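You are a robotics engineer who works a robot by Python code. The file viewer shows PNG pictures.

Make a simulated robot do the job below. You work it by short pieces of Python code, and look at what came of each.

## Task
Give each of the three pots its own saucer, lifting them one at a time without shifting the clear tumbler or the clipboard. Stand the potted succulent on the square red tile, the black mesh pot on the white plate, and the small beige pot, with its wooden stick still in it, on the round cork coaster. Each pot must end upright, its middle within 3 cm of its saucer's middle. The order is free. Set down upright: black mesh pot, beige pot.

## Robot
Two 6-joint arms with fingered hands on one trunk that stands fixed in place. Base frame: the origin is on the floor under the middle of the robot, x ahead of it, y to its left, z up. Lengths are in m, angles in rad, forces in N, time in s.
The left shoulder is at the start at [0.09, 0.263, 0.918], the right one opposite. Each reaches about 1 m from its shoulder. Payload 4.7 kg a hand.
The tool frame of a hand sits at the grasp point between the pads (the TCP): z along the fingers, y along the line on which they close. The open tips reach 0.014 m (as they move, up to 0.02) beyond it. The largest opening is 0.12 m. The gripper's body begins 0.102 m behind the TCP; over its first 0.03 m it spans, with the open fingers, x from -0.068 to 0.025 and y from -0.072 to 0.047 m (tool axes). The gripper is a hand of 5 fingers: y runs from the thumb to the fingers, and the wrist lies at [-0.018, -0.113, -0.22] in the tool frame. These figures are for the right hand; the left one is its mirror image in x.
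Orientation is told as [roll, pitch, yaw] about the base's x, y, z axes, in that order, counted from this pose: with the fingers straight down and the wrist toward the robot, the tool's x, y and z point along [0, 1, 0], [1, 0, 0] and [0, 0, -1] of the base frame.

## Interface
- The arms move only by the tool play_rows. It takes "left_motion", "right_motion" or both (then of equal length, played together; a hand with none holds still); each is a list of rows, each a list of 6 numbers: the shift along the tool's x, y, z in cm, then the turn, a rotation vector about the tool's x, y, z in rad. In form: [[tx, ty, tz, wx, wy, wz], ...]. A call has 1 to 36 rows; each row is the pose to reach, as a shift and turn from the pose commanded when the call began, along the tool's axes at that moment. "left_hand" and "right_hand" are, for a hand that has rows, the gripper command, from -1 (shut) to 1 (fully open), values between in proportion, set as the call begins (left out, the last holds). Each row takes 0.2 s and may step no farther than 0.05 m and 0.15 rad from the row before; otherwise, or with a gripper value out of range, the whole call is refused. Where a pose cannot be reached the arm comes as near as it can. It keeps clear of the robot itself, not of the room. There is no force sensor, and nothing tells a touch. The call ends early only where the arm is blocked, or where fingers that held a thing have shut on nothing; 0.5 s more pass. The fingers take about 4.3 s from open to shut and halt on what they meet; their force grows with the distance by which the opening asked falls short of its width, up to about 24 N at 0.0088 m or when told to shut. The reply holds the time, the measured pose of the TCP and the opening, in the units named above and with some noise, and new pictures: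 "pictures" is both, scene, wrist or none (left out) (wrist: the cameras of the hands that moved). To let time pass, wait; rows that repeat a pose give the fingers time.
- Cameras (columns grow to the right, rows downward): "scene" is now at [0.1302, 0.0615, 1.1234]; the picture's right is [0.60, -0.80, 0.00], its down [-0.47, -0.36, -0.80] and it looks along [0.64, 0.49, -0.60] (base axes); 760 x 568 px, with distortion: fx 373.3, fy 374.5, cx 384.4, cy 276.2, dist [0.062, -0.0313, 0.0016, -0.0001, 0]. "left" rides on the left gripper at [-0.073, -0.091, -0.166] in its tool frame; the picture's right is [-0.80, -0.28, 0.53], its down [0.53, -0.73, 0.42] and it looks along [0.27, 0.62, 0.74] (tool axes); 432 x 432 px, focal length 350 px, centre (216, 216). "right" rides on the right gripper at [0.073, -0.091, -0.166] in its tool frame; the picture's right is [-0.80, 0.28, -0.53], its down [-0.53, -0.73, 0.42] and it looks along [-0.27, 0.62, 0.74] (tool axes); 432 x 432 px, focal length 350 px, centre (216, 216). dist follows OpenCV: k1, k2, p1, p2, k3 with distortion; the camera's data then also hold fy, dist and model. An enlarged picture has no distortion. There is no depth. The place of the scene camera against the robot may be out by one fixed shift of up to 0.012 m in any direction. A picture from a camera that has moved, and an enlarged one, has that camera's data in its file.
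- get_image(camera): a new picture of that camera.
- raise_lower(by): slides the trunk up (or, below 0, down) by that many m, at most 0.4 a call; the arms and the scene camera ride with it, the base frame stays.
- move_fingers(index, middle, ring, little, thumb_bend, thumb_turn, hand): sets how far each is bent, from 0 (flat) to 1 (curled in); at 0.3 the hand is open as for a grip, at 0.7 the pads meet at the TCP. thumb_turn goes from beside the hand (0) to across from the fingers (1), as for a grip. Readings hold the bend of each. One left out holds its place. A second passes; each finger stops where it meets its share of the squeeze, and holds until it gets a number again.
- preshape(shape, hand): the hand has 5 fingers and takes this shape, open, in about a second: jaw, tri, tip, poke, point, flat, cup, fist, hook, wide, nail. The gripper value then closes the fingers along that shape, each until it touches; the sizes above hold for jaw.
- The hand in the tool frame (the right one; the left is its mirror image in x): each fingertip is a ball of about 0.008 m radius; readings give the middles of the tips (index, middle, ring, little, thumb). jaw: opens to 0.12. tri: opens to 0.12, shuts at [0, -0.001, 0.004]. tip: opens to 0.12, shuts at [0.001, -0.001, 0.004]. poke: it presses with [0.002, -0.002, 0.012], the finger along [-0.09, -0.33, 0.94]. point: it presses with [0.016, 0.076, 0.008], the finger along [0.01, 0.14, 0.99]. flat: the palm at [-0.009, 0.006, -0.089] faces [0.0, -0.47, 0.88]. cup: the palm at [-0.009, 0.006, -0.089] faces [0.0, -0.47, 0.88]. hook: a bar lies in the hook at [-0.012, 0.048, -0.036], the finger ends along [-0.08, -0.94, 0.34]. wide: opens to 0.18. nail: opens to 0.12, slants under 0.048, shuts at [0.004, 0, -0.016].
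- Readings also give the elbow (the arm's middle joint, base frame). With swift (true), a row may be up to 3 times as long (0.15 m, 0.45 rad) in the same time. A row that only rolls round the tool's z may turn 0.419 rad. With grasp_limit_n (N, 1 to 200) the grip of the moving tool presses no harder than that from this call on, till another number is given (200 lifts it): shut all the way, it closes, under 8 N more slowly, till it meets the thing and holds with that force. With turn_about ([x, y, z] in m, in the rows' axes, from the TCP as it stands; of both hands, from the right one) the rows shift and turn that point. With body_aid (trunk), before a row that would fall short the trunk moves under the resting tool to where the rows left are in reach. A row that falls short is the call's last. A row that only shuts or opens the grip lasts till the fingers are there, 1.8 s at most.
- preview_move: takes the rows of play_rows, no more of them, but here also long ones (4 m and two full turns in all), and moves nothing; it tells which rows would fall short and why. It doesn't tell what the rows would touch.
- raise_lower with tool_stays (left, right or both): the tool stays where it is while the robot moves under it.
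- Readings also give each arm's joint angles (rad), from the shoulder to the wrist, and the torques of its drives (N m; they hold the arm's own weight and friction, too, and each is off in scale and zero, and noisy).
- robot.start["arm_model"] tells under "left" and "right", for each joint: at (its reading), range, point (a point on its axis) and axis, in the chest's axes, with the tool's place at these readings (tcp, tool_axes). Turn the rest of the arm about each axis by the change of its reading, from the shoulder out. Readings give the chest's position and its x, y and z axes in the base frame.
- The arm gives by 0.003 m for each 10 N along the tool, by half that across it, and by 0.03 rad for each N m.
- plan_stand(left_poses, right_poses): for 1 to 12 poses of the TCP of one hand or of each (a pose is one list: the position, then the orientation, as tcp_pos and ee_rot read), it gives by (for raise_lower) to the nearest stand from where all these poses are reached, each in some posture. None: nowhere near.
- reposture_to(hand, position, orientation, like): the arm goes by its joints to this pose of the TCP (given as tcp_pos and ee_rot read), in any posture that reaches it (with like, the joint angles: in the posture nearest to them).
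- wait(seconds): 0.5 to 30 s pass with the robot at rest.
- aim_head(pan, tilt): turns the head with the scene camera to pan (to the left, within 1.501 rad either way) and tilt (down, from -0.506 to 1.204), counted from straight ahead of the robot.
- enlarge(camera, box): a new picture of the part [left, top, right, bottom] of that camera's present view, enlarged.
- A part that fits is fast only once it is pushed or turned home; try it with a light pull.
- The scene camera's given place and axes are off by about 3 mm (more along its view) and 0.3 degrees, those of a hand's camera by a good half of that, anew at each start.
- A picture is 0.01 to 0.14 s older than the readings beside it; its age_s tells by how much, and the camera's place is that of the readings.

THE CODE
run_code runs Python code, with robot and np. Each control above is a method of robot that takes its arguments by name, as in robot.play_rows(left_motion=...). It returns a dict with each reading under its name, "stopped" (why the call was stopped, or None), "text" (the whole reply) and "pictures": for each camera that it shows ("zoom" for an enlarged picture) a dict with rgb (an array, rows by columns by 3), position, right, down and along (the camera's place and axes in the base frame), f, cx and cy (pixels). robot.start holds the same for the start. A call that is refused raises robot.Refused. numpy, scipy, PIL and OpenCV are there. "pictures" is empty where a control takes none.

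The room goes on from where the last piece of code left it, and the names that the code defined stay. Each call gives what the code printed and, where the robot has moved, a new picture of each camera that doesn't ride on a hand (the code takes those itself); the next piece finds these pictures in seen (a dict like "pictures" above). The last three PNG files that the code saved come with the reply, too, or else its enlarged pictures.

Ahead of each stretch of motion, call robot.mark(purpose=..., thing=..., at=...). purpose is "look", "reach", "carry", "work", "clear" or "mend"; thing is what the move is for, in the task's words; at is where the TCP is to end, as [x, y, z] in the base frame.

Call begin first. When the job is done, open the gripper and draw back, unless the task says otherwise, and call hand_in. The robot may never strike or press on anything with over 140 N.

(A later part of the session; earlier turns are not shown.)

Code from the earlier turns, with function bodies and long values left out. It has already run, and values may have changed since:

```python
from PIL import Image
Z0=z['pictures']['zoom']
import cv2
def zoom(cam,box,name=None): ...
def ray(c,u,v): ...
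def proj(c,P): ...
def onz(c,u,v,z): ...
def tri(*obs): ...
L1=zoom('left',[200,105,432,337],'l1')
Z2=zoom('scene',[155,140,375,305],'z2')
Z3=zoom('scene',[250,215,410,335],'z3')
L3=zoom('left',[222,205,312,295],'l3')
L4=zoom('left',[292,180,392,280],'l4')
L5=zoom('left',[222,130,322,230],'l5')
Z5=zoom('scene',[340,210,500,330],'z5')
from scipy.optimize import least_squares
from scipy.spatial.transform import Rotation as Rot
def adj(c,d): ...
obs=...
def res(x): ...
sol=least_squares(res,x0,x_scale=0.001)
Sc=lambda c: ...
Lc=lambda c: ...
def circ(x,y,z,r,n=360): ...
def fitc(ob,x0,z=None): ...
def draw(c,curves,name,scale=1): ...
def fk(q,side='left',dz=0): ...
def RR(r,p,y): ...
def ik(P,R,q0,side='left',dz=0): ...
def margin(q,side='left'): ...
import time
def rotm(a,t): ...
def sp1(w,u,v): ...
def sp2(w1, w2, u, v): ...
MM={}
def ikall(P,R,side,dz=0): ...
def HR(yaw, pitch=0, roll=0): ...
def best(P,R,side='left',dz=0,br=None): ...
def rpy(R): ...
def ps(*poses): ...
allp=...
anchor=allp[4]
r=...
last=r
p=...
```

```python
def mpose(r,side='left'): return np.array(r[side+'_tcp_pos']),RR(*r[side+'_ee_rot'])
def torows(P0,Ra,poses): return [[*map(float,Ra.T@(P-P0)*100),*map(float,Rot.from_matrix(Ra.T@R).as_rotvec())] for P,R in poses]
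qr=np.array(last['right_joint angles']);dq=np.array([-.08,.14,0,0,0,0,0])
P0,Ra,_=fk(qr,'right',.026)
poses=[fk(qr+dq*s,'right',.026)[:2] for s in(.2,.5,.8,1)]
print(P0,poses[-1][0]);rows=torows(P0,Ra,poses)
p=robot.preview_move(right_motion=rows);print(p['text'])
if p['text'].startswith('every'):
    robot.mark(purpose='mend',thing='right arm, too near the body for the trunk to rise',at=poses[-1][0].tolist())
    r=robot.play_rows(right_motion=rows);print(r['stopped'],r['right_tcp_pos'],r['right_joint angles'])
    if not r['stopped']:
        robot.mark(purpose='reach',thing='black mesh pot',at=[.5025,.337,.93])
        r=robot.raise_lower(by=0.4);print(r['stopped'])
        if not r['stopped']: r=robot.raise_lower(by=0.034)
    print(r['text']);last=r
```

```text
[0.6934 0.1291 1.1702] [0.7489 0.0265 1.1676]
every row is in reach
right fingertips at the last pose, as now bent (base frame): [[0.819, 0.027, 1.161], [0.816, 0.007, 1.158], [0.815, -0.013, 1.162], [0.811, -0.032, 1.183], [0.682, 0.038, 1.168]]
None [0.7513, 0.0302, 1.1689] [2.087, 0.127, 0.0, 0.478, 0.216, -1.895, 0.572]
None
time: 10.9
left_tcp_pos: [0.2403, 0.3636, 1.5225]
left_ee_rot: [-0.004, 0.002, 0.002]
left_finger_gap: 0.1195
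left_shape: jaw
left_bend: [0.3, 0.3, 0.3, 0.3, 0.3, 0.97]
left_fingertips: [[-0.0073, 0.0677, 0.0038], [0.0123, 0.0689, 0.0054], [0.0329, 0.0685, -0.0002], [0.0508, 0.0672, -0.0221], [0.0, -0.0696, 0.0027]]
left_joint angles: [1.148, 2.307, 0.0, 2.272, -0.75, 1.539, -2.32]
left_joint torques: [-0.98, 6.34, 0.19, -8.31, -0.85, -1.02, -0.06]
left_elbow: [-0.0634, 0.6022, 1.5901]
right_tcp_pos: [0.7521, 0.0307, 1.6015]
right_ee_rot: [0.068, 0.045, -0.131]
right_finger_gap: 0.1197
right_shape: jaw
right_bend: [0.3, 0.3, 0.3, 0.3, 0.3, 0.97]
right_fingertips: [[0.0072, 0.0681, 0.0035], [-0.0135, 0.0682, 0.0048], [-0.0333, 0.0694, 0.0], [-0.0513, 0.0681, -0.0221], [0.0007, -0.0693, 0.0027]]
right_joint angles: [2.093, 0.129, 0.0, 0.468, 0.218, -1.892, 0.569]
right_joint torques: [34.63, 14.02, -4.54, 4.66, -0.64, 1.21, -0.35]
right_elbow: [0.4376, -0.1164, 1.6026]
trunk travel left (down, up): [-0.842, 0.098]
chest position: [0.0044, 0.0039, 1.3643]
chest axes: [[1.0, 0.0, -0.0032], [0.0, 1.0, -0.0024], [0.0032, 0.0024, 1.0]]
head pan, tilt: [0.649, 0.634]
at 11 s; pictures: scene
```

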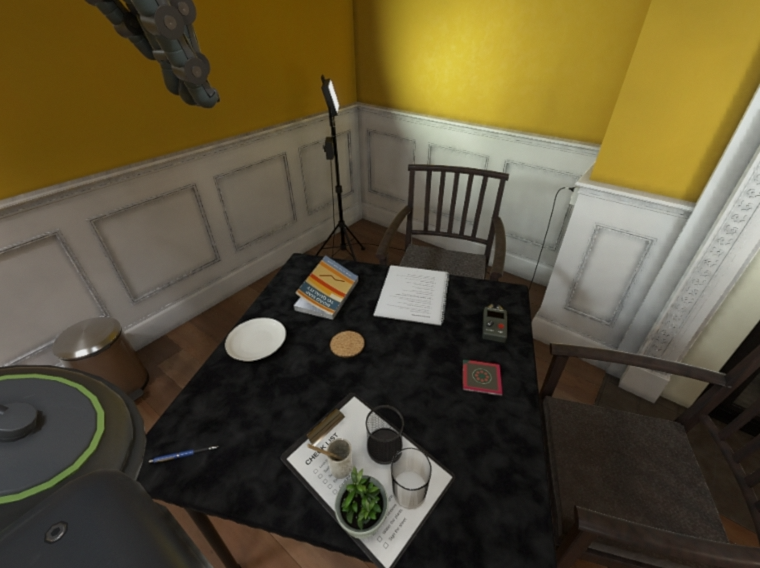

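```python
H1=zoom('scene',[215,285,375,405],'h1')
H2=zoom('scene',[260,390,497,568],'h2')
H3=zoom('scene',[420,335,540,425],'h3')
print({k:v for k,v in H1.items() if k!='rgb'})
LH=robot.get_image(camera='left')['pictures']['left']
```

```text
{'position': array([0.1322, 0.0624, 1.5828]), 'right': array([ 0.6048, -0.7964,  0.    ]), 'down': array([-0.4743, -0.3602, -0.8033]), 'along': array([ 0.6397,  0.4858, -0.5955]), 'f': 1787.2, 'cx': 803.2, 'cy': -41.1, 'age_s': 0.044}
at 11 s; pictures: h1.png, h2.png, h3.png
```

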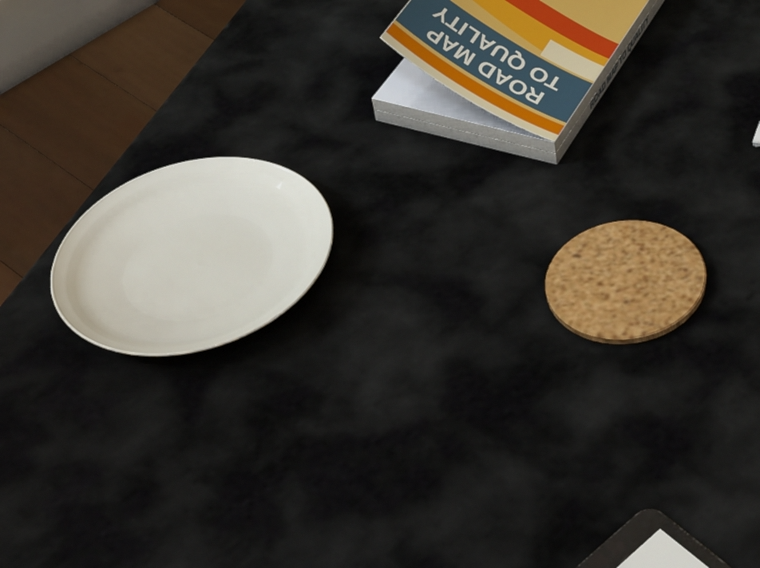

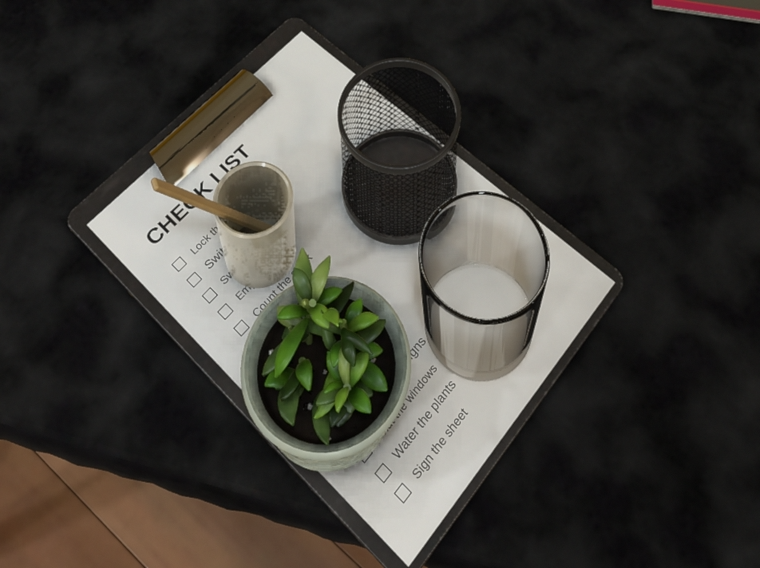

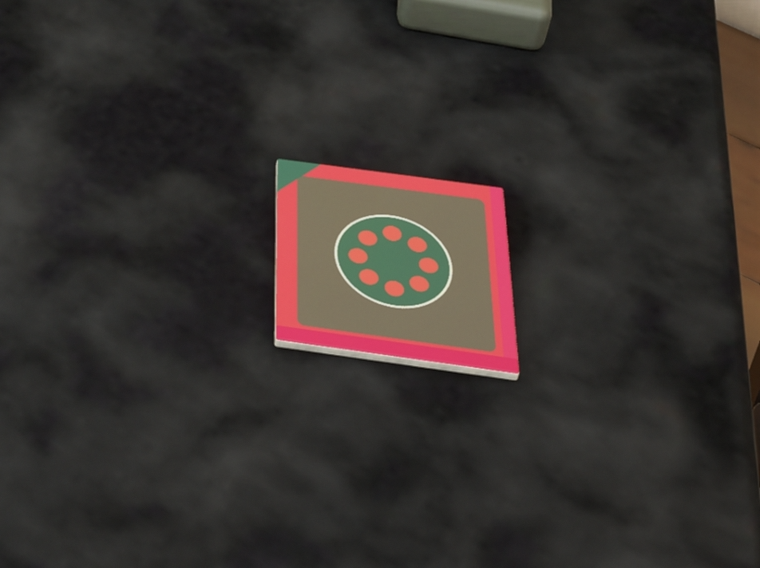

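```python
add=[(H3,393,261),(H3,277,159),(H3,503,188),(H3,519,374),(H3,275,340),(H2,402.5,493),(H2,383,473),(H2,179.5,264),(H2,194.5,279.5),(H2,210,295.5),(H2,87,224),(H2,302,31),(H2,157,184),(H2,312,303)]
for (pl,o),a,P in zip(obs,add,sol.x[20:].reshape(-1,3)):
    print(np.round(proj(Sc(a[0]),P)[0]-a[1:],1),end=' ');o.append((0,*a))
sol=least_squares(res,sol.x,x_scale=0.001)
D=sol.x[:18].reshape(3,6);print();print(D,sol.x[18:20]);print(sol.x[20:].reshape(-1,3));print(np.abs(sol.fun).max(),sol.fun.std())
zt,zp=sol.x[18:20]
beige=fitc([(Sc(Z3),[(217,268),(310,206),(397,250),(310,311),(250,221),(370,216),(375,287),(245,302)]),(Lc(L3),[(106,172),(200,74),(270,140),(175,241),(135,105),(240,208),(250,92),(125,222)])],[.4,.4,.83,.03]);print('beige',beige)
mesh=fitc([(Sc(Z5),[(75,125),(210,51),(349,122),(130,66),(300,69),(90,93),(336,95)]),(Lc(L5),[(47,190),(190,46),(272,115),(100,84),(140,58),(240,60),(62,135)]),(Sc(H2),[(337,112),(400,58),(462,115)])],[.5,.35,.85,.04]);print('mesh',mesh)
glass=fitc([(Sc(Z5),[(258,315),(405,230),(565,330),(415,416),(300,258),(520,262),(530,385),(300,380)]),(Lc(L1),[(190,88),(265,28),(304,68),(228,124)]),(Sc(H2),[(418,255),(482,191),(550,260),(485,324)])],[.5,.25,.85,.04]);print('glass',glass)
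succ=fitc([(Sc(Z0),[(240,310),(454,300)]),(Sc(Z3),[(256,520),(663,510),(300,437),(620,420),(350,402)]),(Lc(L4),[(52,215),(412,200),(245,46),(340,72),(390,130),(120,88)]),(Sc(H2),[(241,368),(411,360),(335,276)])],[.38,.28,.82,.05]);print('succ',succ)
cork=fitc([(Sc(Z2),[(538,210),(620,173),(693,204),(610,242),(560,186),(670,181),(670,229),(560,233)]),(Sc(H1),[(545,285),(633,220),(706,272),(618,340)])],[.6,.6,.758,.05]);print('cork',cork)
plate=fitc([(Sc(Z2),[(57,203),(240,127),(337,163),(150,240),(120,149),(300,135),(280,213),(85,230),(220,232)]),(Sc(H1),[(51,282),(230,156),(333,228),(150,355)])],[.5,.85,.77,.09]);print('plate',plate)
cs=[circ(*q[0],n=60) for q in(beige,mesh,glass,succ,cork,plate)]
draw(Sc(H1),cs,'a',1.5);draw(Sc(H2),cs,'b',1.5)
im=H1['rgb'][140:370,40:350].astype(float).mean(2);im=cv2.GaussianBlur(im,(0,0),1.5);m=im[110:130,140:170].mean()
im2=Z2['rgb'][110:260,40:350].astype(float).mean(2);im2=cv2.GaussianBlur(im2,(0,0),1.2);m2=im2[80:95,140:170].mean()
Image.fromarray(cv2.resize(np.clip(np.vstack([im-m,im2-m2])*9+128,0,255).astype(np.uint8),None,fx=3,fy=3)).save('c.png')
```

```text
[0.8 0. ] [1.5 0.1] [0.5 0.6] [ 0.6 -1.2] [ 1.6 -0.7] [0.7 0.4] [0.6 0.7] [0.1 0.5] [0.1 0.5] [0.1 0.3] [0.9 0.9] [-0.1  0.7] [-2.6 -3.8] [ 0.7 -0.3] 
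[[ 0.0079 -0.0009  0.0021 -0.0022  0.0063  0.0002]
 [-0.0001  0.0001 -0.0005  0.0031 -0.004  -0.0011]
 [-0.0005 -0.0001  0.0004 -0.      0.0004  0.0008]] [0.7587 0.758 ]
[[0.8172 0.2475 0.7588]
 [0.8378 0.3131 0.7587]
 [0.8825 0.2265 0.7587]
 [0.7963 0.1821 0.7587]
 [0.7512 0.2686 0.7587]
 [0.3557 0.2242 0.758 ]
 [0.3567 0.2396 0.758 ]
 [0.3707 0.4248 0.758 ]
 [0.3695 0.4094 0.758 ]
 [0.3684 0.3939 0.758 ]
 [0.3516 0.4955 0.758 ]
 [0.56   0.4796 0.7579]
 [0.36   0.4145 0.8895]
 [0.3735 0.3034 0.858 ]]
2.2726483136279967 0.5502396077953131
beige (array([0.4097, 0.3863, 0.8275, 0.0258]), np.float64(0.0005133996043659821))
mesh (array([0.5022, 0.3379, 0.8543, 0.0411]), np.float64(0.0010405232068334616))
glass (array([0.461 , 0.2421, 0.8489, 0.0397]), np.float64(0.0014665874372593035))
succ (array([0.3645, 0.2875, 0.8217, 0.0496]), np.float64(0.001108354823133685))
cork (array([0.6856, 0.6164, 0.7585, 0.0501]), np.float64(0.0008835346651106593))
plate (array([0.5315, 0.8373, 0.7727, 0.0849]), np.float64(0.00132583484424946))
at 11 s; pictures: a.png, b.png, c.png
```

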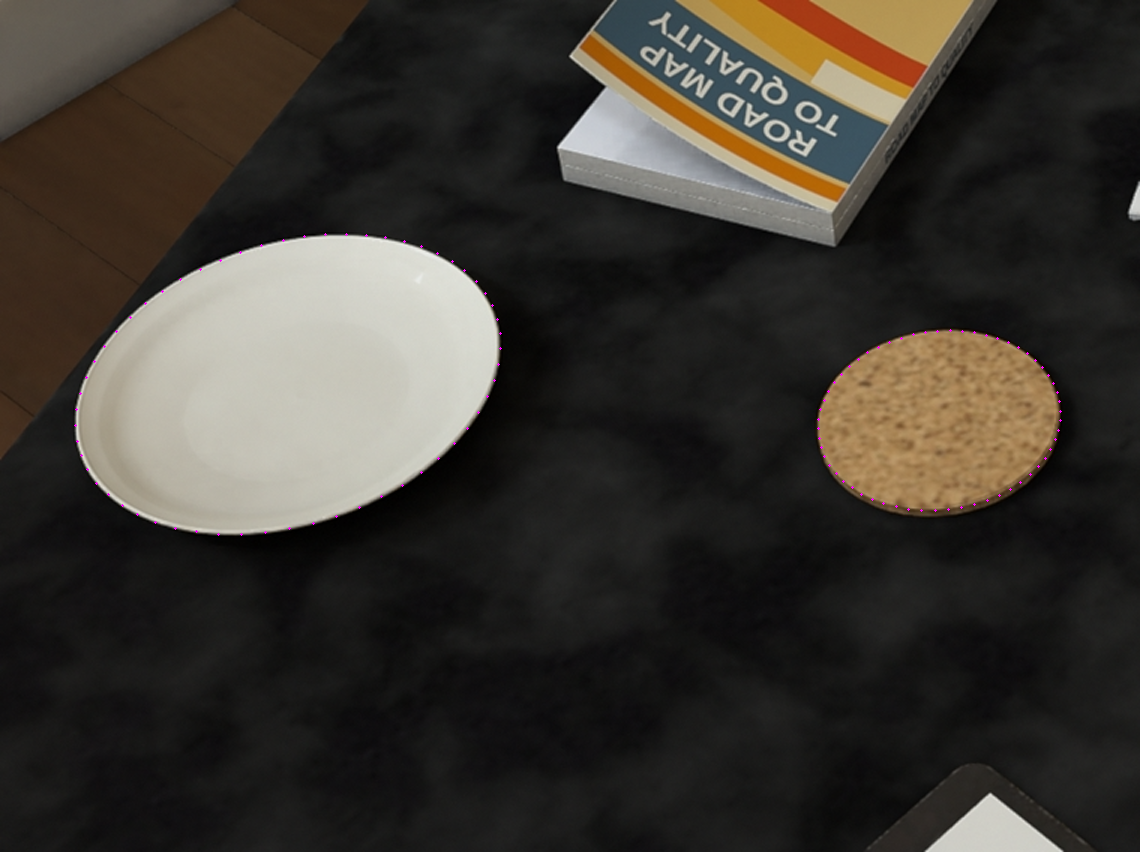

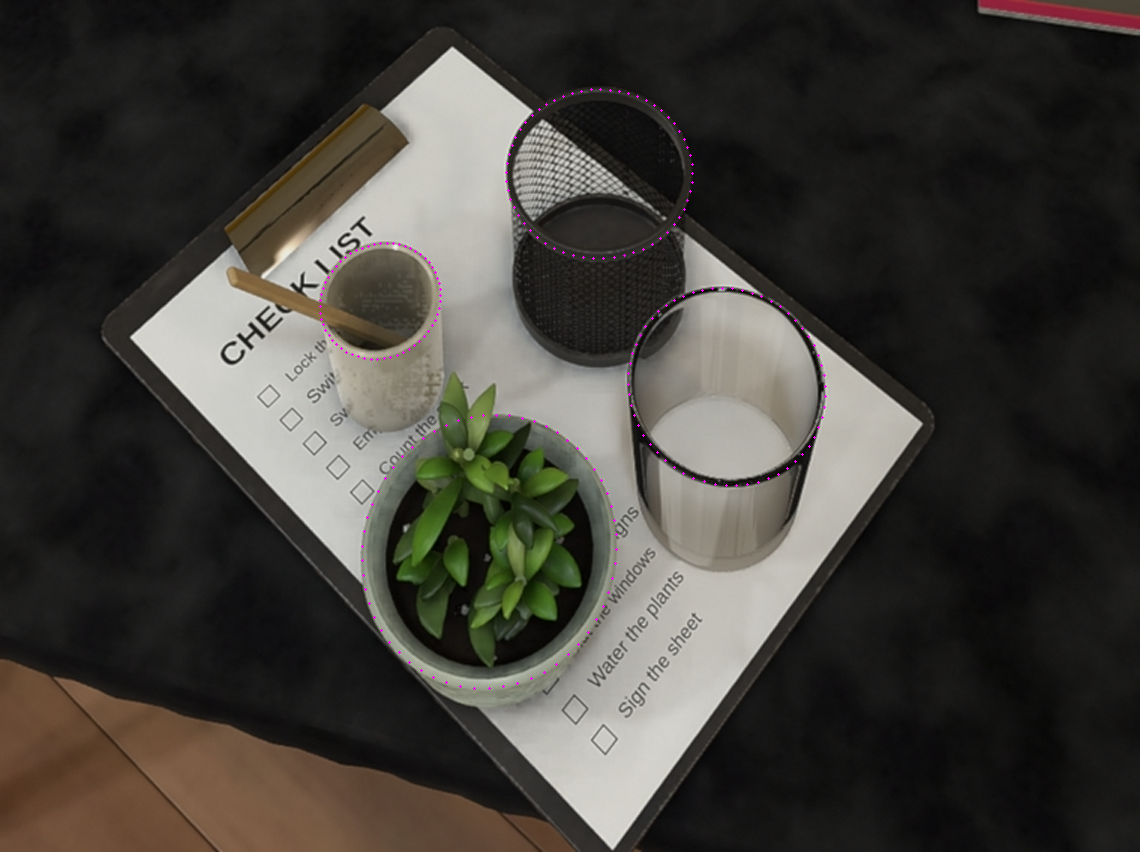

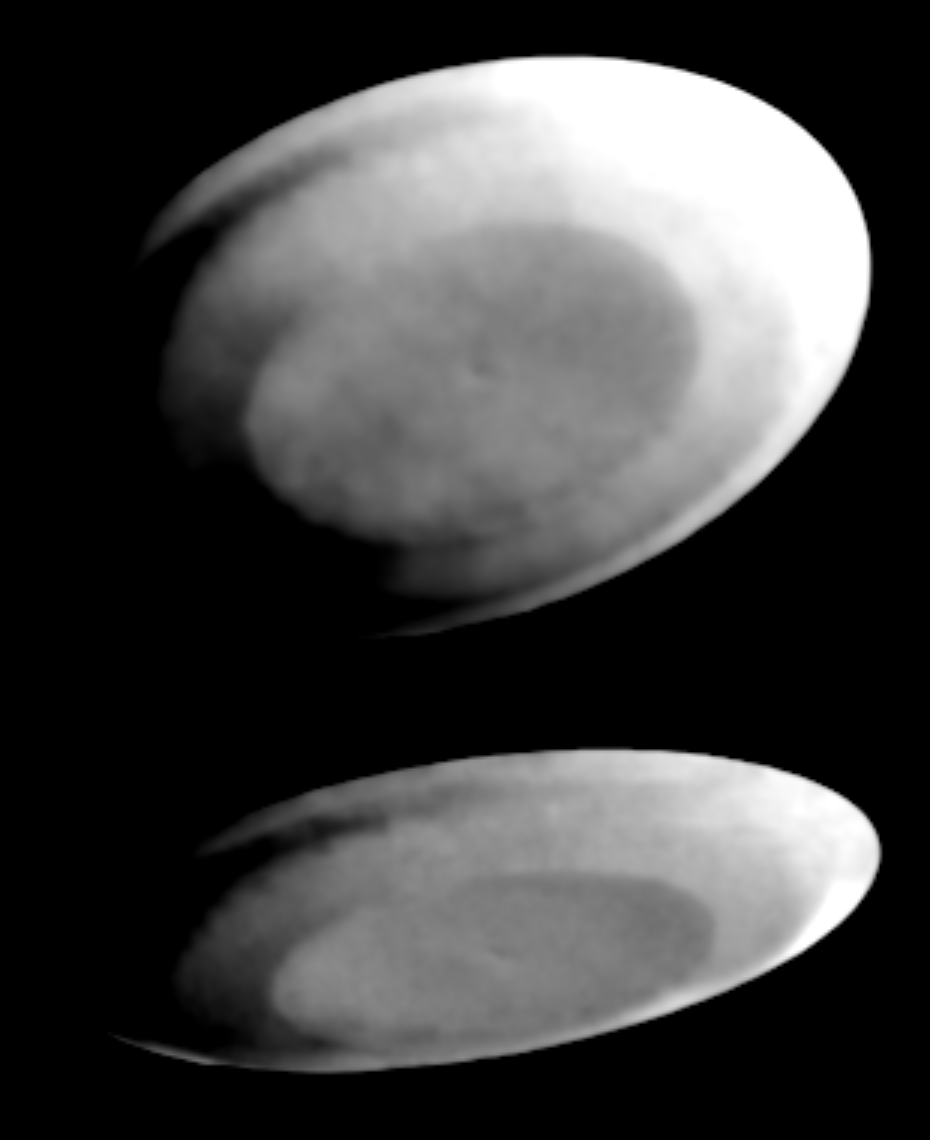

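```python
print('plate floor',tri((Sc(H1),199,262.7),(Sc(Z2),204.7,197.3)))
print('leaf',tri((Sc(H2),303,248),(Lc(L3),335,65)))
DZ=.46
Rm=HR(20);Pm=np.r_[mesh[0][:2],0]-0.005*Rm[:,0]
P=Pm+[0,0,.96];m,q=best(P,Rm,dz=DZ,br=-1);print(m,q)
robot.mark(purpose='reach',thing='black mesh pot',at=P.tolist())
try:
    r=robot.reposture_to(hand='left',position=P.tolist(),orientation=rpy(Rm).tolist(),like=q.tolist());print(r['text']);last=r
except robot.Refused as e: print('refused',e)
```

```text
plate floor (array([0.5325, 0.8388, 0.759 ]), [0.0004, 0.0004])
leaf (array([0.4004, 0.335 , 0.8409]), [0.0001, 0.0001])
0.1644114670479322 [ 0.1231  0.2492  0.      2.3207 -0.0061 -1.8427  0.4295]
refused it found no way there; nothing moved
at 11 s; pictures: scene
```

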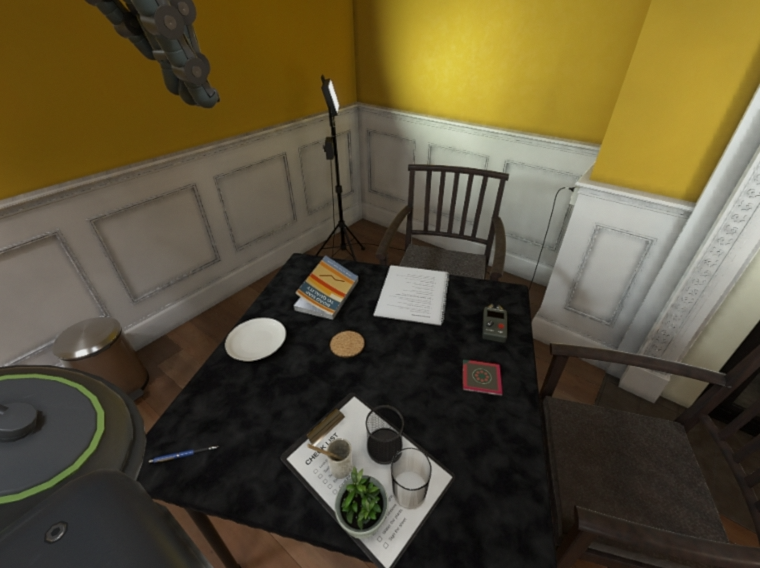

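```python
qa=np.array(last['left_joint angles']);Ppre=Pm+[0,0,.91];qb=best(Ppre,Rm,dz=DZ,br=-1)[1]
def jpath(a,b,n=13): return [fk(a+(b-a)*s,dz=DZ) for s in np.linspace(0,1,n)]
def stats(a,b):
    J=jpath(a,b);T=np.array([j[0] for j in J]);A,B=T[0],T[-1]
    u=np.clip((T-A)@(B-A)/((B-A)@(B-A)),0,1);dev=np.linalg.norm(T-A-np.outer(u,B-A),axis=1).max()
    L=np.linalg.norm(np.diff(T,axis=0),axis=1).sum()
    ang=sum(np.arccos(np.clip((np.trace(J[i][1].T@J[i+1][1])-1)/2,-1,1)) for i in range(len(J)-1))
    return dev,L,ang,min(A[2],B[2])-T[:,2].min(),T[:,1].min()
def armdet(q):
    w=lambda q:fk(q)[2][5];return np.linalg.det(np.stack([(w(q+1e-3*np.eye(7)[i])-w(q))/1e-3 for i in(0,1,3)]))
print(armdet(qa),armdet(qb));sg=np.sign(armdet(qb))
from scipy.optimize import minimize
idx=[0,1,3,4,5,6]
def mk(x): q=np.zeros(7);q[idx]=x;return q
def cost(x):
    q=mk(x);a=stats(qa,q);b=stats(q,qb)
    return a[1]+b[1]+.05*(a[2]+b[2])+30*max(0,a[0]-.17)+30*max(0,a[3]-.03)+10*max(0,.2-a[4])+5*max(0,q[5]+.45)+100*max(0,.02-sg*armdet(q))+5*max(0,.2-margin(q))
o=minimize(cost,(qa+(qb-qa)*.62)[idx],method='Nelder-Mead',options=dict(maxfev=700))
qm=mk(o.x);print(o.fun,qm,stats(qa,qm),stats(qm,qb),armdet(qm))
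for t,R,p in jpath(qa,qm,7)+jpath(qm,qb,7): print(t,R[:,2],p[5],p[3])
```

```text
-0.010932874642537773 0.03282291044786504
2.7987948956363162 [ 0.3182  1.1165  0.      2.3133 -0.3364 -0.45   -0.7033] (np.float64(0.20652850945712137), np.float64(0.6282385690776883), np.float64(3.802707079756666), np.float64(0.0), np.float64(0.19381429427635305)) (np.float64(0.14086561062035793), np.float64(0.68935347900442), np.float64(2.6665701641190336), np.float64(0.0), np.float64(0.33318694052113723)) 0.01999984416628043
[0.2347 0.359  1.5259] [ 0.0012 -0.0017 -1.    ] [0.121  0.3772 1.7461] [-0.0613  0.6012  1.5913]
[0.2951 0.2716 1.5265] [-0.0836 -0.485  -0.8705] [0.2009 0.4011 1.7165] [0.0206 0.6354 1.5754]
[0.3372 0.2083 1.5572] [-0.2153 -0.8611 -0.4607] [0.2725 0.4209 1.6682] [0.0947 0.6607 1.5331]
[0.3872 0.1938 1.6036] [-0.2311 -0.9637  0.1343] [0.3314 0.4359 1.6041] [0.1539 0.6755 1.4682]
[0.4586 0.2351 1.6308] [-0.0391 -0.7338  0.6783] [0.3742 0.4451 1.5283] [0.1927 0.6782 1.3864]
[0.542  0.3185 1.6023] [ 0.3037 -0.2551  0.918 ] [0.3991 0.4477 1.4455] [0.2079 0.6673 1.2953]
[0.6096 0.4147 1.5001] [0.619  0.2798 0.7339] [0.4057 0.4431 1.3611] [0.1989 0.642  1.2029]
[0.6096 0.4147 1.5001] [0.619  0.2798 0.7339] [0.4057 0.4431 1.3611] [0.1989 0.642  1.2029]
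[0.6382 0.4627 1.4126] [0.7147 0.554  0.427 ] [0.4116 0.4323 1.3155] [0.1974 0.61   1.1426]
[0.6489 0.4888 1.305 ] [0.7181 0.6952 0.0317] [0.4136 0.4165 1.2714] [0.19   0.57   1.0875]
[0.6392 0.488  1.189 ] [ 0.6255  0.6857 -0.3724] [0.412  0.3961 1.2299] [0.1775 0.5227 1.0393]
[0.6095 0.4593 1.0774] [ 0.4531  0.5388 -0.7102] [0.4073 0.3713 1.192 ] [0.161  0.4692 0.9993]
[0.5628 0.4057 0.9815] [ 0.2322  0.2931 -0.9275] [0.4002 0.3428 1.1585] [0.1418 0.4106 0.9687]
[0.504  0.3332 0.91  ] [-0.  0. -1.] [0.3913 0.3111 1.1303] [0.1213 0.3484 0.9484]
at 11 s; pictures: none, as the robot has not moved
```

```python
from functools import lru_cache
@lru_cache(None)
def ev(x):
    q=mk(np.array(x));a=stats(qa,q);b=stats(q,qb)
    return a[1]+b[1]+.05*(a[2]+b[2]),np.array([.175-a[0],a[4]-.19,-.45-q[5],10*(sg*armdet(q)-.02)])
rg=MM['left']['rg'][idx]
o=minimize(lambda x:ev(tuple(x))[0],o.x,method='SLSQP',bounds=[(a+.2,b-.2) for a,b in rg],constraints=dict(type='ineq',fun=lambda x:ev(tuple(x))[1]),options=dict(maxiter=60,eps=1e-4))
qm=mk(o.x);print(o.fun,qm,np.round(stats(qa,qm),3),np.round(stats(qm,qb),3),armdet(qm))
for t,R,p in jpath(qa,qm,7)+jpath(qm,qb,7): print(t,R[:,2],p[5],p[3])
```

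```text
1.4953187670267827 [ 0.0329  0.3497  0.      2.3133 -1.4739 -0.45   -2.802 ] [0.175 0.517 2.984 0.    0.198] [0.172 0.612 4.348 0.    0.333] 0.02855146423235923
[0.2347 0.359  1.5259] [ 0.0012 -0.0017 -1.    ] [0.121  0.3772 1.7461] [-0.0613  0.6012  1.5913]
[0.3417 0.2997 1.4999] [ 0.0148 -0.2703 -0.9627] [0.2385 0.4131 1.6953] [0.068  0.6528 1.551 ]
[0.4132 0.2368 1.4777] [-0.0203 -0.6057 -0.7955] [0.3349 0.4345 1.6061] [0.1726 0.6751 1.454 ]
[0.4618 0.1995 1.4695] [-0.0378 -0.891  -0.4524] [0.3978 0.4386 1.491 ] [0.2317 0.663  1.3194]
[0.5007 0.2087 1.463 ] [ 0.047  -0.9987  0.0187] [0.4219 0.4238 1.3668] [0.2365 0.6137 1.1746]
[0.5279 0.267  1.4316] [ 0.2644 -0.8408  0.4724] [0.4101 0.3906 1.2512] [0.1923 0.5281 1.0486]
[0.5234 0.3541 1.3554] [ 0.5393 -0.4182  0.731 ] [0.3723 0.342  1.1585] [0.1168 0.4119 0.9656]
[0.5234 0.3541 1.3554] [ 0.5393 -0.4182  0.731 ] [0.3723 0.342  1.1585] [0.1168 0.4119 0.9656]
[0.5242 0.431  1.3293] [0.3675 0.0253 0.9297] [0.3756 0.3375 1.1536] [0.1176 0.4015 0.962 ]
[0.5351 0.4934 1.2559] [0.2955 0.5754 0.7627] [0.3788 0.3326 1.1488] [0.1184 0.3911 0.9588]
[0.5461 0.5141 1.1507] [0.2801 0.9264 0.2519] [0.382  0.3276 1.1441] [0.1191 0.3805 0.9558]
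[0.5467 0.4843 1.0425] [ 0.2414  0.8948 -0.3756] [0.3852 0.3224 1.1394] [0.1199 0.3699 0.953 ]
[0.532  0.4162 0.9582] [ 0.1376  0.5192 -0.8435] [0.3883 0.3169 1.1348] [0.1206 0.3592 0.9506]
[0.504  0.3332 0.91  ] [-0.  0. -1.] [0.3913 0.3111 1.1303] [0.1213 0.3484 0.9484]
at 11 s; pictures: none, as the robot has not moved
```

```python
Pw,Rw,_=fk(qm,dz=DZ);Rw=Rot.from_matrix(Rw).as_matrix()
robot.mark(purpose='reach',thing='black mesh pot',at=Ppre.tolist())
def brief(r): print(r['stopped'],'t',r['time'],'tcp',r['left_tcp_pos'],'rot',r['left_ee_rot'],'gap',r['left_finger_gap'],'\n q',r['left_joint angles'],'tau',r['left_joint torques'],'\n bend',r['left_bend'],'chest',r['chest position'])
try:
    r=robot.reposture_to(hand='left',position=Pw.tolist(),orientation=rpy(Rw).tolist(),like=qm.tolist());brief(r);last=r
    CP,CR=Pw.copy(),Rw.copy()
    Ppre=Pm+[0,0,.92];qb=best(Ppre,Rm,dz=DZ,br=-1)[1]
    poses=[(t,Rot.from_matrix(R).as_matrix()) for t,R,_ in jpath(qm,qb,33)[1:]];poses[-1]=(Ppre,Rm)
    rows=torows(CP,CR,poses);print(robot.preview_move(left_motion=rows)['text'])
    print(Ppre+np.array(last['left_fingertips'])@Rm.T)
except robot.Refused as e: print('refused',e)
```

```text
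refused it found no way there; nothing moved
at 11 s; pictures: scene
```

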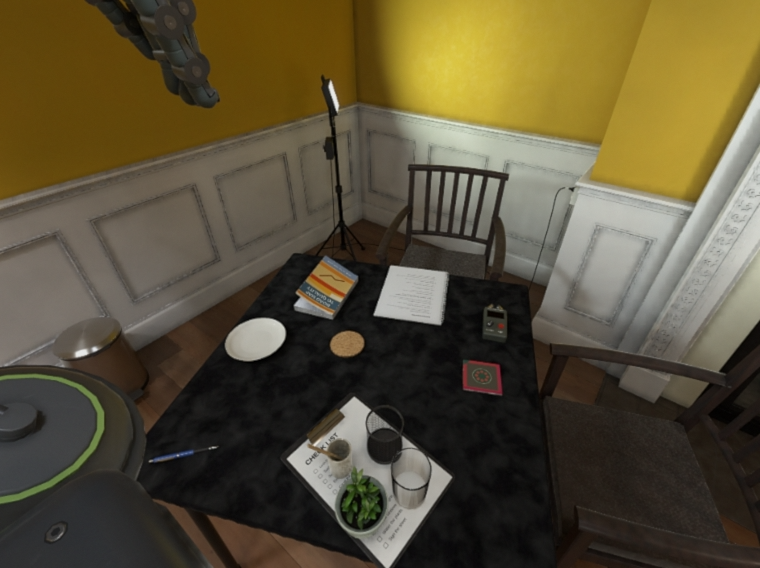

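```python
def jposes(a,b,n): return [(t,Rot.from_matrix(R).as_matrix()) for t,R,_ in jpath(a,b,n+1)[1:]]
P0,Ra,_=fk(qa,dz=DZ);Ra=Rot.from_matrix(Ra).as_matrix()
try: print(robot.preview_move(left_motion=torows(P0,Ra,jposes(qa,qb,36)))['text'])
except robot.Refused as e: print(e)
try: print(robot.preview_move(left_motion=torows(P0,Ra,jposes(qa,qm,24)))['text'])
except robot.Refused as e: print(e)
cands=[]
for dv,mg in((.15,.35),(.12,.35),(.09,.3)):
    o2=minimize(lambda x:ev(tuple(x))[0],np.clip(o.x,rg[:,0]+mg,rg[:,1]-mg),method='SLSQP',bounds=[(a+mg,b-mg) for a,b in rg],constraints=dict(type='ineq',fun=lambda x:ev(tuple(x))[1]-[.175-dv,0,0,0]),options=dict(maxiter=60,eps=1e-4))
    q=mk(o2.x);cands.append(q);print(o2.fun,q,np.round(stats(qa,q),3),np.round(stats(q,qb),3),armdet(q),fk(q,dz=DZ)[0])
```

```text
left hand would fall short: row 19 (row 19: the arm can't take that pose from this posture; short by 0.039 m and 6.074 rad; another posture of the arm reaches the last pose; with body_aid the robot looks for a place from which the rows are in reach)
left fingertips at the last pose, as now bent (base frame): [[0.572, 0.353, 0.904], [0.565, 0.372, 0.903], [0.559, 0.391, 0.908], [0.551, 0.407, 0.93], [0.441, 0.312, 0.905]]
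every row is in reach
left fingertips at the last pose, as now bent (base frame): [[0.55, 0.417, 1.375], [0.566, 0.413, 1.363], [0.578, 0.412, 1.346], [0.579, 0.416, 1.318], [0.5, 0.294, 1.34]]
1.52335815496035 [ 0.2576 -0.0514  0.      2.1633 -2.1836 -0.45   -2.0228] [0.15  0.518 3.124 0.    0.19 ] [0.176 0.66  3.792 0.    0.287] 0.034448290107200984 [0.5318 0.2865 1.4077]
1.5586040905133494 [ 0.3139 -0.0514  0.      2.156  -2.4032 -0.45   -2.0312] [0.12  0.494 3.    0.    0.19 ] [0.195 0.717 3.959 0.    0.257] 0.0348253048429098 [0.5235 0.2568 1.4378]
1.6079555818849922 [ 0.4463  0.0281  0.      2.1275 -2.4143 -0.45   -2.294 ] [0.09  0.469 2.908 0.    0.19 ] [0.21  0.782 4.23  0.    0.235] 0.037214118330877205 [0.5362 0.2353 1.4896]
at 11 s; pictures: scene
```

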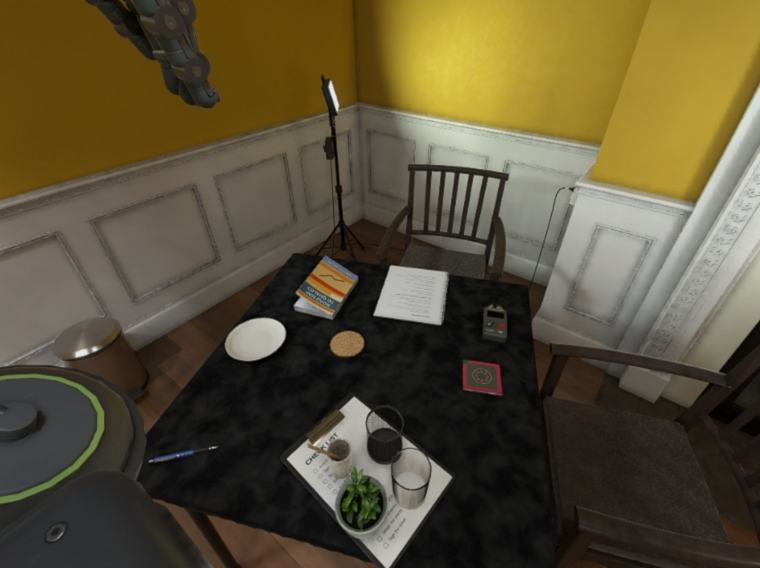

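```python
def unwrap(rows):
    out=[];prev=np.zeros(3)
    for r_ in rows:
        w=np.array(r_[3:]);n=np.linalg.norm(w)
        if n>1e-6: w=min([w/n*(n+k*2*np.pi) for k in(-1,0,1)],key=lambda v:np.linalg.norm(v-prev))
        prev=w;out.append([*r_[:3],*map(float,w)])
    return out
def fkp(q): t,R,_=fk(q,dz=DZ);return t,Rot.from_matrix(R).as_matrix()
from scipy.interpolate import PchipInterpolator
qw=np.array([.2,.6,0,2.2,-1.3,-.45,-2.45])
cur=PchipInterpolator([0,.45,1],np.array([qa,qw,qb]))
ss=np.linspace(0,1,37)[1:]
rows=unwrap(torows(P0,Ra,[fkp(cur(s)) for s in ss]))
for s,r_ in list(zip(ss,rows))[::3]: print(round(s,2),fkp(cur(s))[0],np.round(r_[3:],2),np.round(cur(s),2))
for n in(16,24,30,33,36):
    try: print(n,robot.preview_move(left_motion=rows[:n])['text'].split('\n')[0])
    except robot.Refused as e: print(e)
```

```text
0.03 [0.292  0.3379 1.521 ] [-0.05 -0.11  0.15] [ 1.07  2.16  0.    2.26 -0.82  1.39 -2.34]
0.11 [0.4171 0.2618 1.4997] [-0.18 -0.56  0.46] [ 0.83  1.75  0.    2.24 -1.01  0.96 -2.39]
0.19 [0.4896 0.2198 1.4912] [-0.35 -1.11  0.54] [ 0.61  1.36  0.    2.23 -1.14  0.55 -2.43]
0.28 [0.5378 0.241  1.4835] [-0.57 -1.63  0.41] [ 0.43  1.03  0.    2.21 -1.23  0.18 -2.44]
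0.36 [0.566  0.3051 1.4569] [-0.81 -2.02  0.14] [ 0.28  0.77  0.    2.2  -1.28 -0.15 -2.45]
0.44 [0.5716 0.375  1.4223] [-1.06 -2.27 -0.13] [ 0.2   0.61  0.    2.2  -1.3  -0.43 -2.45]
0.53 [0.5632 0.4395 1.3859] [-1.21 -2.52 -0.38] [ 0.16  0.51  0.    2.2  -1.27 -0.68 -2.37]
0.61 [0.5486 0.5016 1.322 ] [-1.22 -2.94 -0.66] [ 0.13  0.41  0.    2.2  -1.18 -0.91 -2.13]
0.69 [0.5326 0.5442 1.2273] [-1.09 -3.52 -0.91] [ 0.1   0.34  0.    2.2  -1.03 -1.12 -1.76]
0.78 [0.5193 0.5471 1.1115] [-0.83 -4.24 -1.06] [ 0.07  0.27  0.    2.21 -0.83 -1.31 -1.27]
0.86 [0.5109 0.4975 1.0009] [-0.39 -5.06 -0.84] [ 0.05  0.23  0.    2.21 -0.57 -1.48 -0.69]
0.94 [0.5064 0.4047 0.9279] [ 0.25 -5.59  1.58] [ 0.05  0.2   0.    2.22 -0.27 -1.61 -0.05]
16 left hand would fall short: row 3 (row 3: the arm can't take that pose from this posture; short by 0.036 m and 0.14 rad; another posture of the arm reaches the last pose; with body_aid the robot looks for a place from which the rows are in reach)
24 left hand would fall short: row 3 (row 3: the arm can't take that pose from this posture; short by 0.036 m and 0.14 rad; another posture of the arm reaches the last pose; with body_aid the robot looks for a place from which the rows are in reach)
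30 left hand would fall short: row 3 (row 3: the arm can't take that pose from this posture; short by 0.036 m and 0.14 rad; another posture of the arm reaches the last pose; with body_aid the robot looks for a place from which the rows are in reach)
33 left hand would fall short: row 3 (row 3: the arm can't take that pose from this posture; short by 0.036 m and 0.14 rad; another posture of the arm reaches the last pose; with body_aid the robot looks for a place from which the rows are in reach)
36 left hand would fall short: row 3 (row 3: the arm can't take that pose from this posture; short by 0.036 m and 0.14 rad; another posture of the arm reaches the last pose; with body_aid the robot looks for a place from which the rows are in reach)
at 11 s; pictures: scene
```

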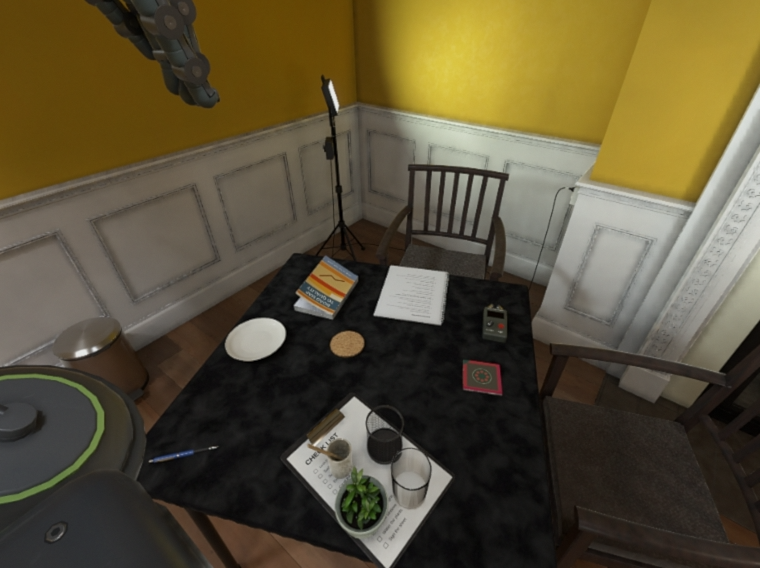

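```python
robot.mark(purpose='reach',thing='black mesh pot',at=Ppre.tolist())
for q in cands:
    Pw,Rw=fkp(q)
    try:
        r=robot.reposture_to(hand='left',position=Pw.tolist(),orientation=rpy(Rw).tolist(),like=q.tolist());brief(r);last=r
        CP,CR=Pw.copy(),Rw.copy();qm=q;print(Pw,rpy(Rw));break
    except robot.Refused as e: print('refused',e)
```

```text
refused it found no way there; nothing moved
refused it found no way there; nothing moved
refused it found no way there; nothing moved
at 11 s; pictures: scene
```

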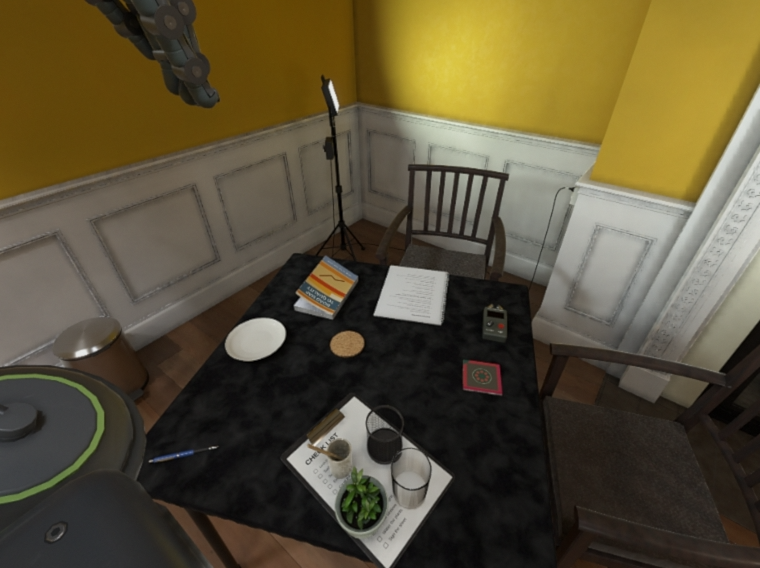

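```python
robot.mark(purpose='reach',thing='black mesh pot',at=(Pm+[0,0,.96]).tolist())
t=time.time()
for z in(.96,.94):
    P=Pm+[0,0,z]
    try:
        r=robot.reposture_to(hand='left',position=P.tolist(),orientation=rpy(Rm).tolist());brief(r);last=r;CP,CR=P.copy(),Rm.copy();break
    except robot.Refused as e: print('refused',e,time.time()-t)
```

```text
refused it found no way there; nothing moved 2.603231191635132
refused it found no way there; nothing moved 5.302635192871094
at 11 s; pictures: scene
```

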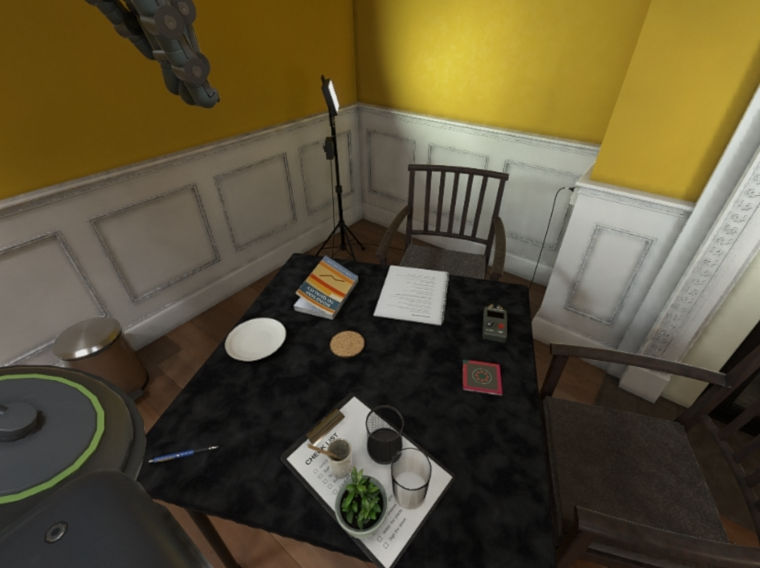

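```python
qm=mk(o.x)
q1=qa+(qm-qa)*.55;print(q1,armdet(q1),np.round(stats(qa,q1),3))
Pw,Rw=fkp(q1);print(Pw,rpy(Rw))
robot.mark(purpose='reach',thing='black mesh pot',at=Ppre.tolist())
t=time.time()
try:
    r=robot.reposture_to(hand='left',position=Pw.tolist(),orientation=rpy(Rw).tolist(),like=q1.tolist());brief(r);last=r;CP,CR=Pw.copy(),Rw.copy()
except robot.Refused as e: print('refused',e,time.time()-t)
```

```text
[ 0.5347  1.2305  0.      2.2947 -1.1482  0.445  -2.5851] 0.018198307355058535 [0.011 0.298 1.52  0.    0.197]
[0.4742 0.1968 1.4684] [-1.1423 -0.6939 -0.3119]
refused it found no way there; nothing moved 0.1286334991455078
at 11 s; pictures: scene
```

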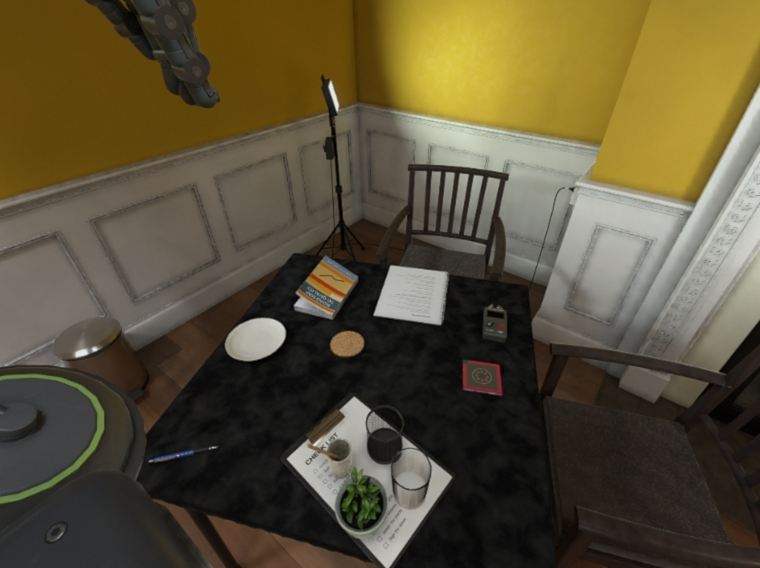

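```python
rc=robot.get_image(camera='right');c=rc['pictures']['right']
cm=lambda c:np.stack([c['right'],c['down'],c['along']],1)
dR=Rot.from_matrix(cm(c)@cm(right0).T)*Rot.from_euler('xyz',robot.start['right_ee_rot'])
print(dR.as_euler('xyz'),dR.as_euler('XYZ'),last['right_ee_rot'],rc.get('right_ee_rot'))
for P in([.55,.22,1.40],[.55,.22,1.30],[.6,.25,1.35],[.55,.25,1.2]):
  for ro in(-1.0,-1.3):
    m,q=best(P,RR(ro,0,0),dz=DZ,br=1);print(P,ro,round(m,2),np.round(q,2),np.round(stats(qa,q),3),round(armdet(q),3))
for n in(26,30,36):
    rows=unwrap(torows(P0,Ra,jposes(qa,qm,n)));st=np.diff(np.vstack([np.zeros(6),rows]),axis=0)
    print(n,np.linalg.norm(st[:,:3],axis=1).max(),np.linalg.norm(st[:,3:],axis=1).max(),robot.preview_move(left_motion=rows)['text'].split('\n')[0])
```

```text
[ 0.0685  0.0467 -0.1313] [ 0.0741  0.0372 -0.1343] [0.068, 0.045, -0.131] None
[0.55, 0.22, 1.4] -1.0 0.3 [ 0.75  1.09  0.    2.21 -1.63  1.24 -1.7 ] [0.042 0.379 1.01  0.    0.22 ] 0.024
[0.55, 0.22, 1.4] -1.3 0.29 [ 0.56  1.12  0.    2.23 -1.59  0.87 -1.67] [0.032 0.374 1.314 0.    0.22 ] 0.023
[0.55, 0.22, 1.3] -1.0 0.24 [ 0.52  0.99  0.    2.27 -1.77  1.17 -1.82] [0.056 0.432 1.023 0.    0.22 ] 0.024
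[0.55, 0.22, 1.3] -1.3 0.28 [ 0.36  0.97  0.    2.23 -1.68  0.85 -1.85] [0.051 0.429 1.337 0.    0.22 ] 0.026
[0.6, 0.25, 1.35] -1.0 0.45 [ 0.66  1.02  0.    2.07 -1.65  1.21 -1.93] [0.052 0.437 1.032 0.    0.25 ] 0.032
[0.6, 0.25, 1.35] -1.3 0.46 [ 0.51  1.01  0.    2.05 -1.53  0.9  -1.95] [0.048 0.435 1.342 0.    0.25 ] 0.033
[0.55, 0.25, 1.2] -1.0 0.31 [ 0.29  0.93  0.    2.21 -1.79  1.04 -2.07] [0.074 0.498 1.068 0.    0.25 ] 0.028
[0.55, 0.25, 1.2] -1.3 0.39 [ 0.17  0.88  0.    2.12 -1.57  0.79 -2.22] [0.074 0.498 1.41  0.    0.25 ] 0.033
26 3.0855578770225742 0.16431083589455917 every row is in reach
30 2.6800003782884683 0.14273647222862165 every row is in reach
36 2.238537663720685 0.11924751679938646 every row is in reach
at 11 s; pictures: scene
```

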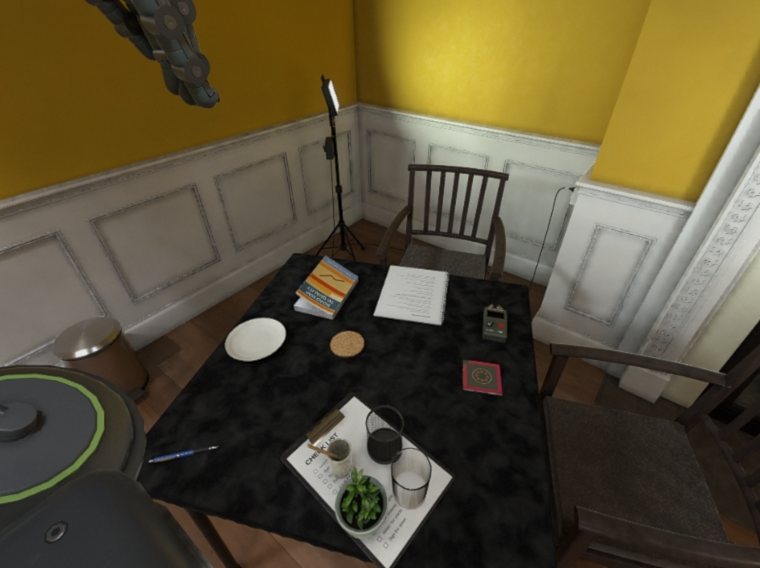

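```python
qp=qm+np.array([0,0,0,-.1,1.9,-.3,.2])
for n in(29,30,31):
    rows=unwrap(torows(P0,Ra,jposes(qa,qm,n)+jposes(qm,qp,36-n)))
    print(n,np.round(rows[-1],2),robot.preview_move(left_motion=rows)['text'].split('\n')[0])
rows=unwrap(torows(P0,Ra,jposes(qa,qm,22)+jposes(qm,qp,14)))
print(robot.preview_move(left_motion=rows)['text'].split('\n')[0])
rows=unwrap(torows(P0,Ra,jposes(qa,qm,22)+jposes(qm,qb,16)[:14]))
print(robot.preview_move(left_motion=rows)['text'].split('\n')[0])
rows=unwrap(torows(P0,Ra,jposes(qa,qb,39)[:36]))
print('direct',robot.preview_move(left_motion=rows)['text'].split('\n')[0])
```

```text
29 [-3.46 40.33 39.56  0.74 -2.9  -1.81] every row is in reach
30 [-3.46 40.33 39.56  0.74 -2.9  -1.81] every row is in reach
31 [-3.46 40.33 39.56  0.74 -2.9  -1.81] every row is in reach
every row is in reach
every row is in reach
direct every row is in reach
at 11 s; pictures: scene
```

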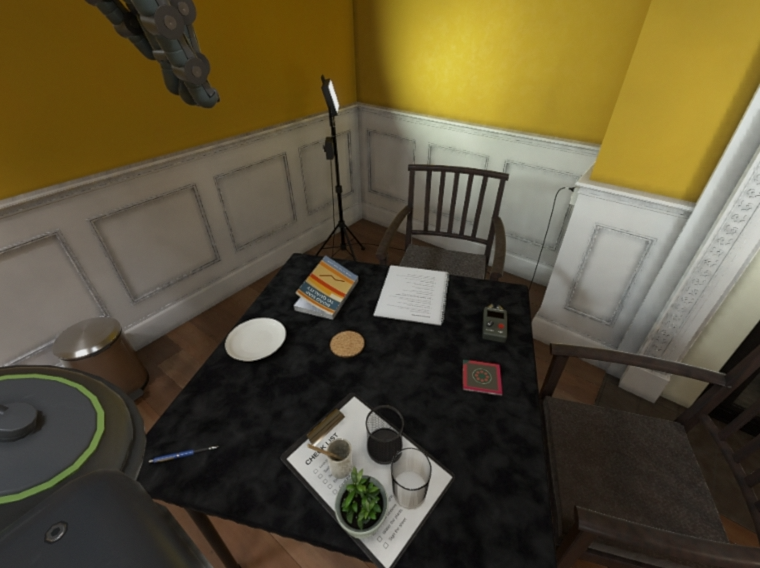

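```python
qh=qa+(qb-qa)*.62
rows=unwrap(torows(P0,Ra,jposes(qa,qh,30)));st=np.diff(np.vstack([np.zeros(6),rows]),axis=0)
print(qh,np.linalg.norm(st[:,:3],axis=1).max(),np.linalg.norm(st[:,3:],axis=1).max())
p=robot.preview_move(left_motion=rows);print(p['text'])
if p['text'].startswith('every'):
    robot.mark(purpose='reach',thing='black mesh pot',at=Ppre.tolist())
    r=robot.play_rows(left_motion=rows);brief(r);last=r;print(fkp(qh)[0],rpy(fkp(qh)[1]))
```

```text
[ 0.463   0.9979  0.      2.2456 -0.3158 -0.451  -0.6372] 3.476122931420694 0.1530773219972823
every row is in reach
left fingertips at the last pose, as now bent (base frame): [[0.672, 0.356, 1.541], [0.659, 0.351, 1.555], [0.643, 0.344, 1.566], [0.617, 0.333, 1.563], [0.608, 0.477, 1.531]]
None t 18.2 tcp [0.6365, 0.4154, 1.5382] rot [2.36, -0.101, -1.12] gap 0.1195 
 q [0.464, 1.011, 0.0, 2.257, -0.316, -0.464, -0.628] tau [16.89, 17.3, 0.01, 2.93, -0.59, 0.13, 0.02] 
 bend [0.3, 0.3, 0.3, 0.3, 0.3, 0.97] chest [0.0065, 0.0023, 1.3647]
[0.633  0.4114 1.5383] [ 2.363  -0.1009 -1.1237]
at 18 s; pictures: scene
```

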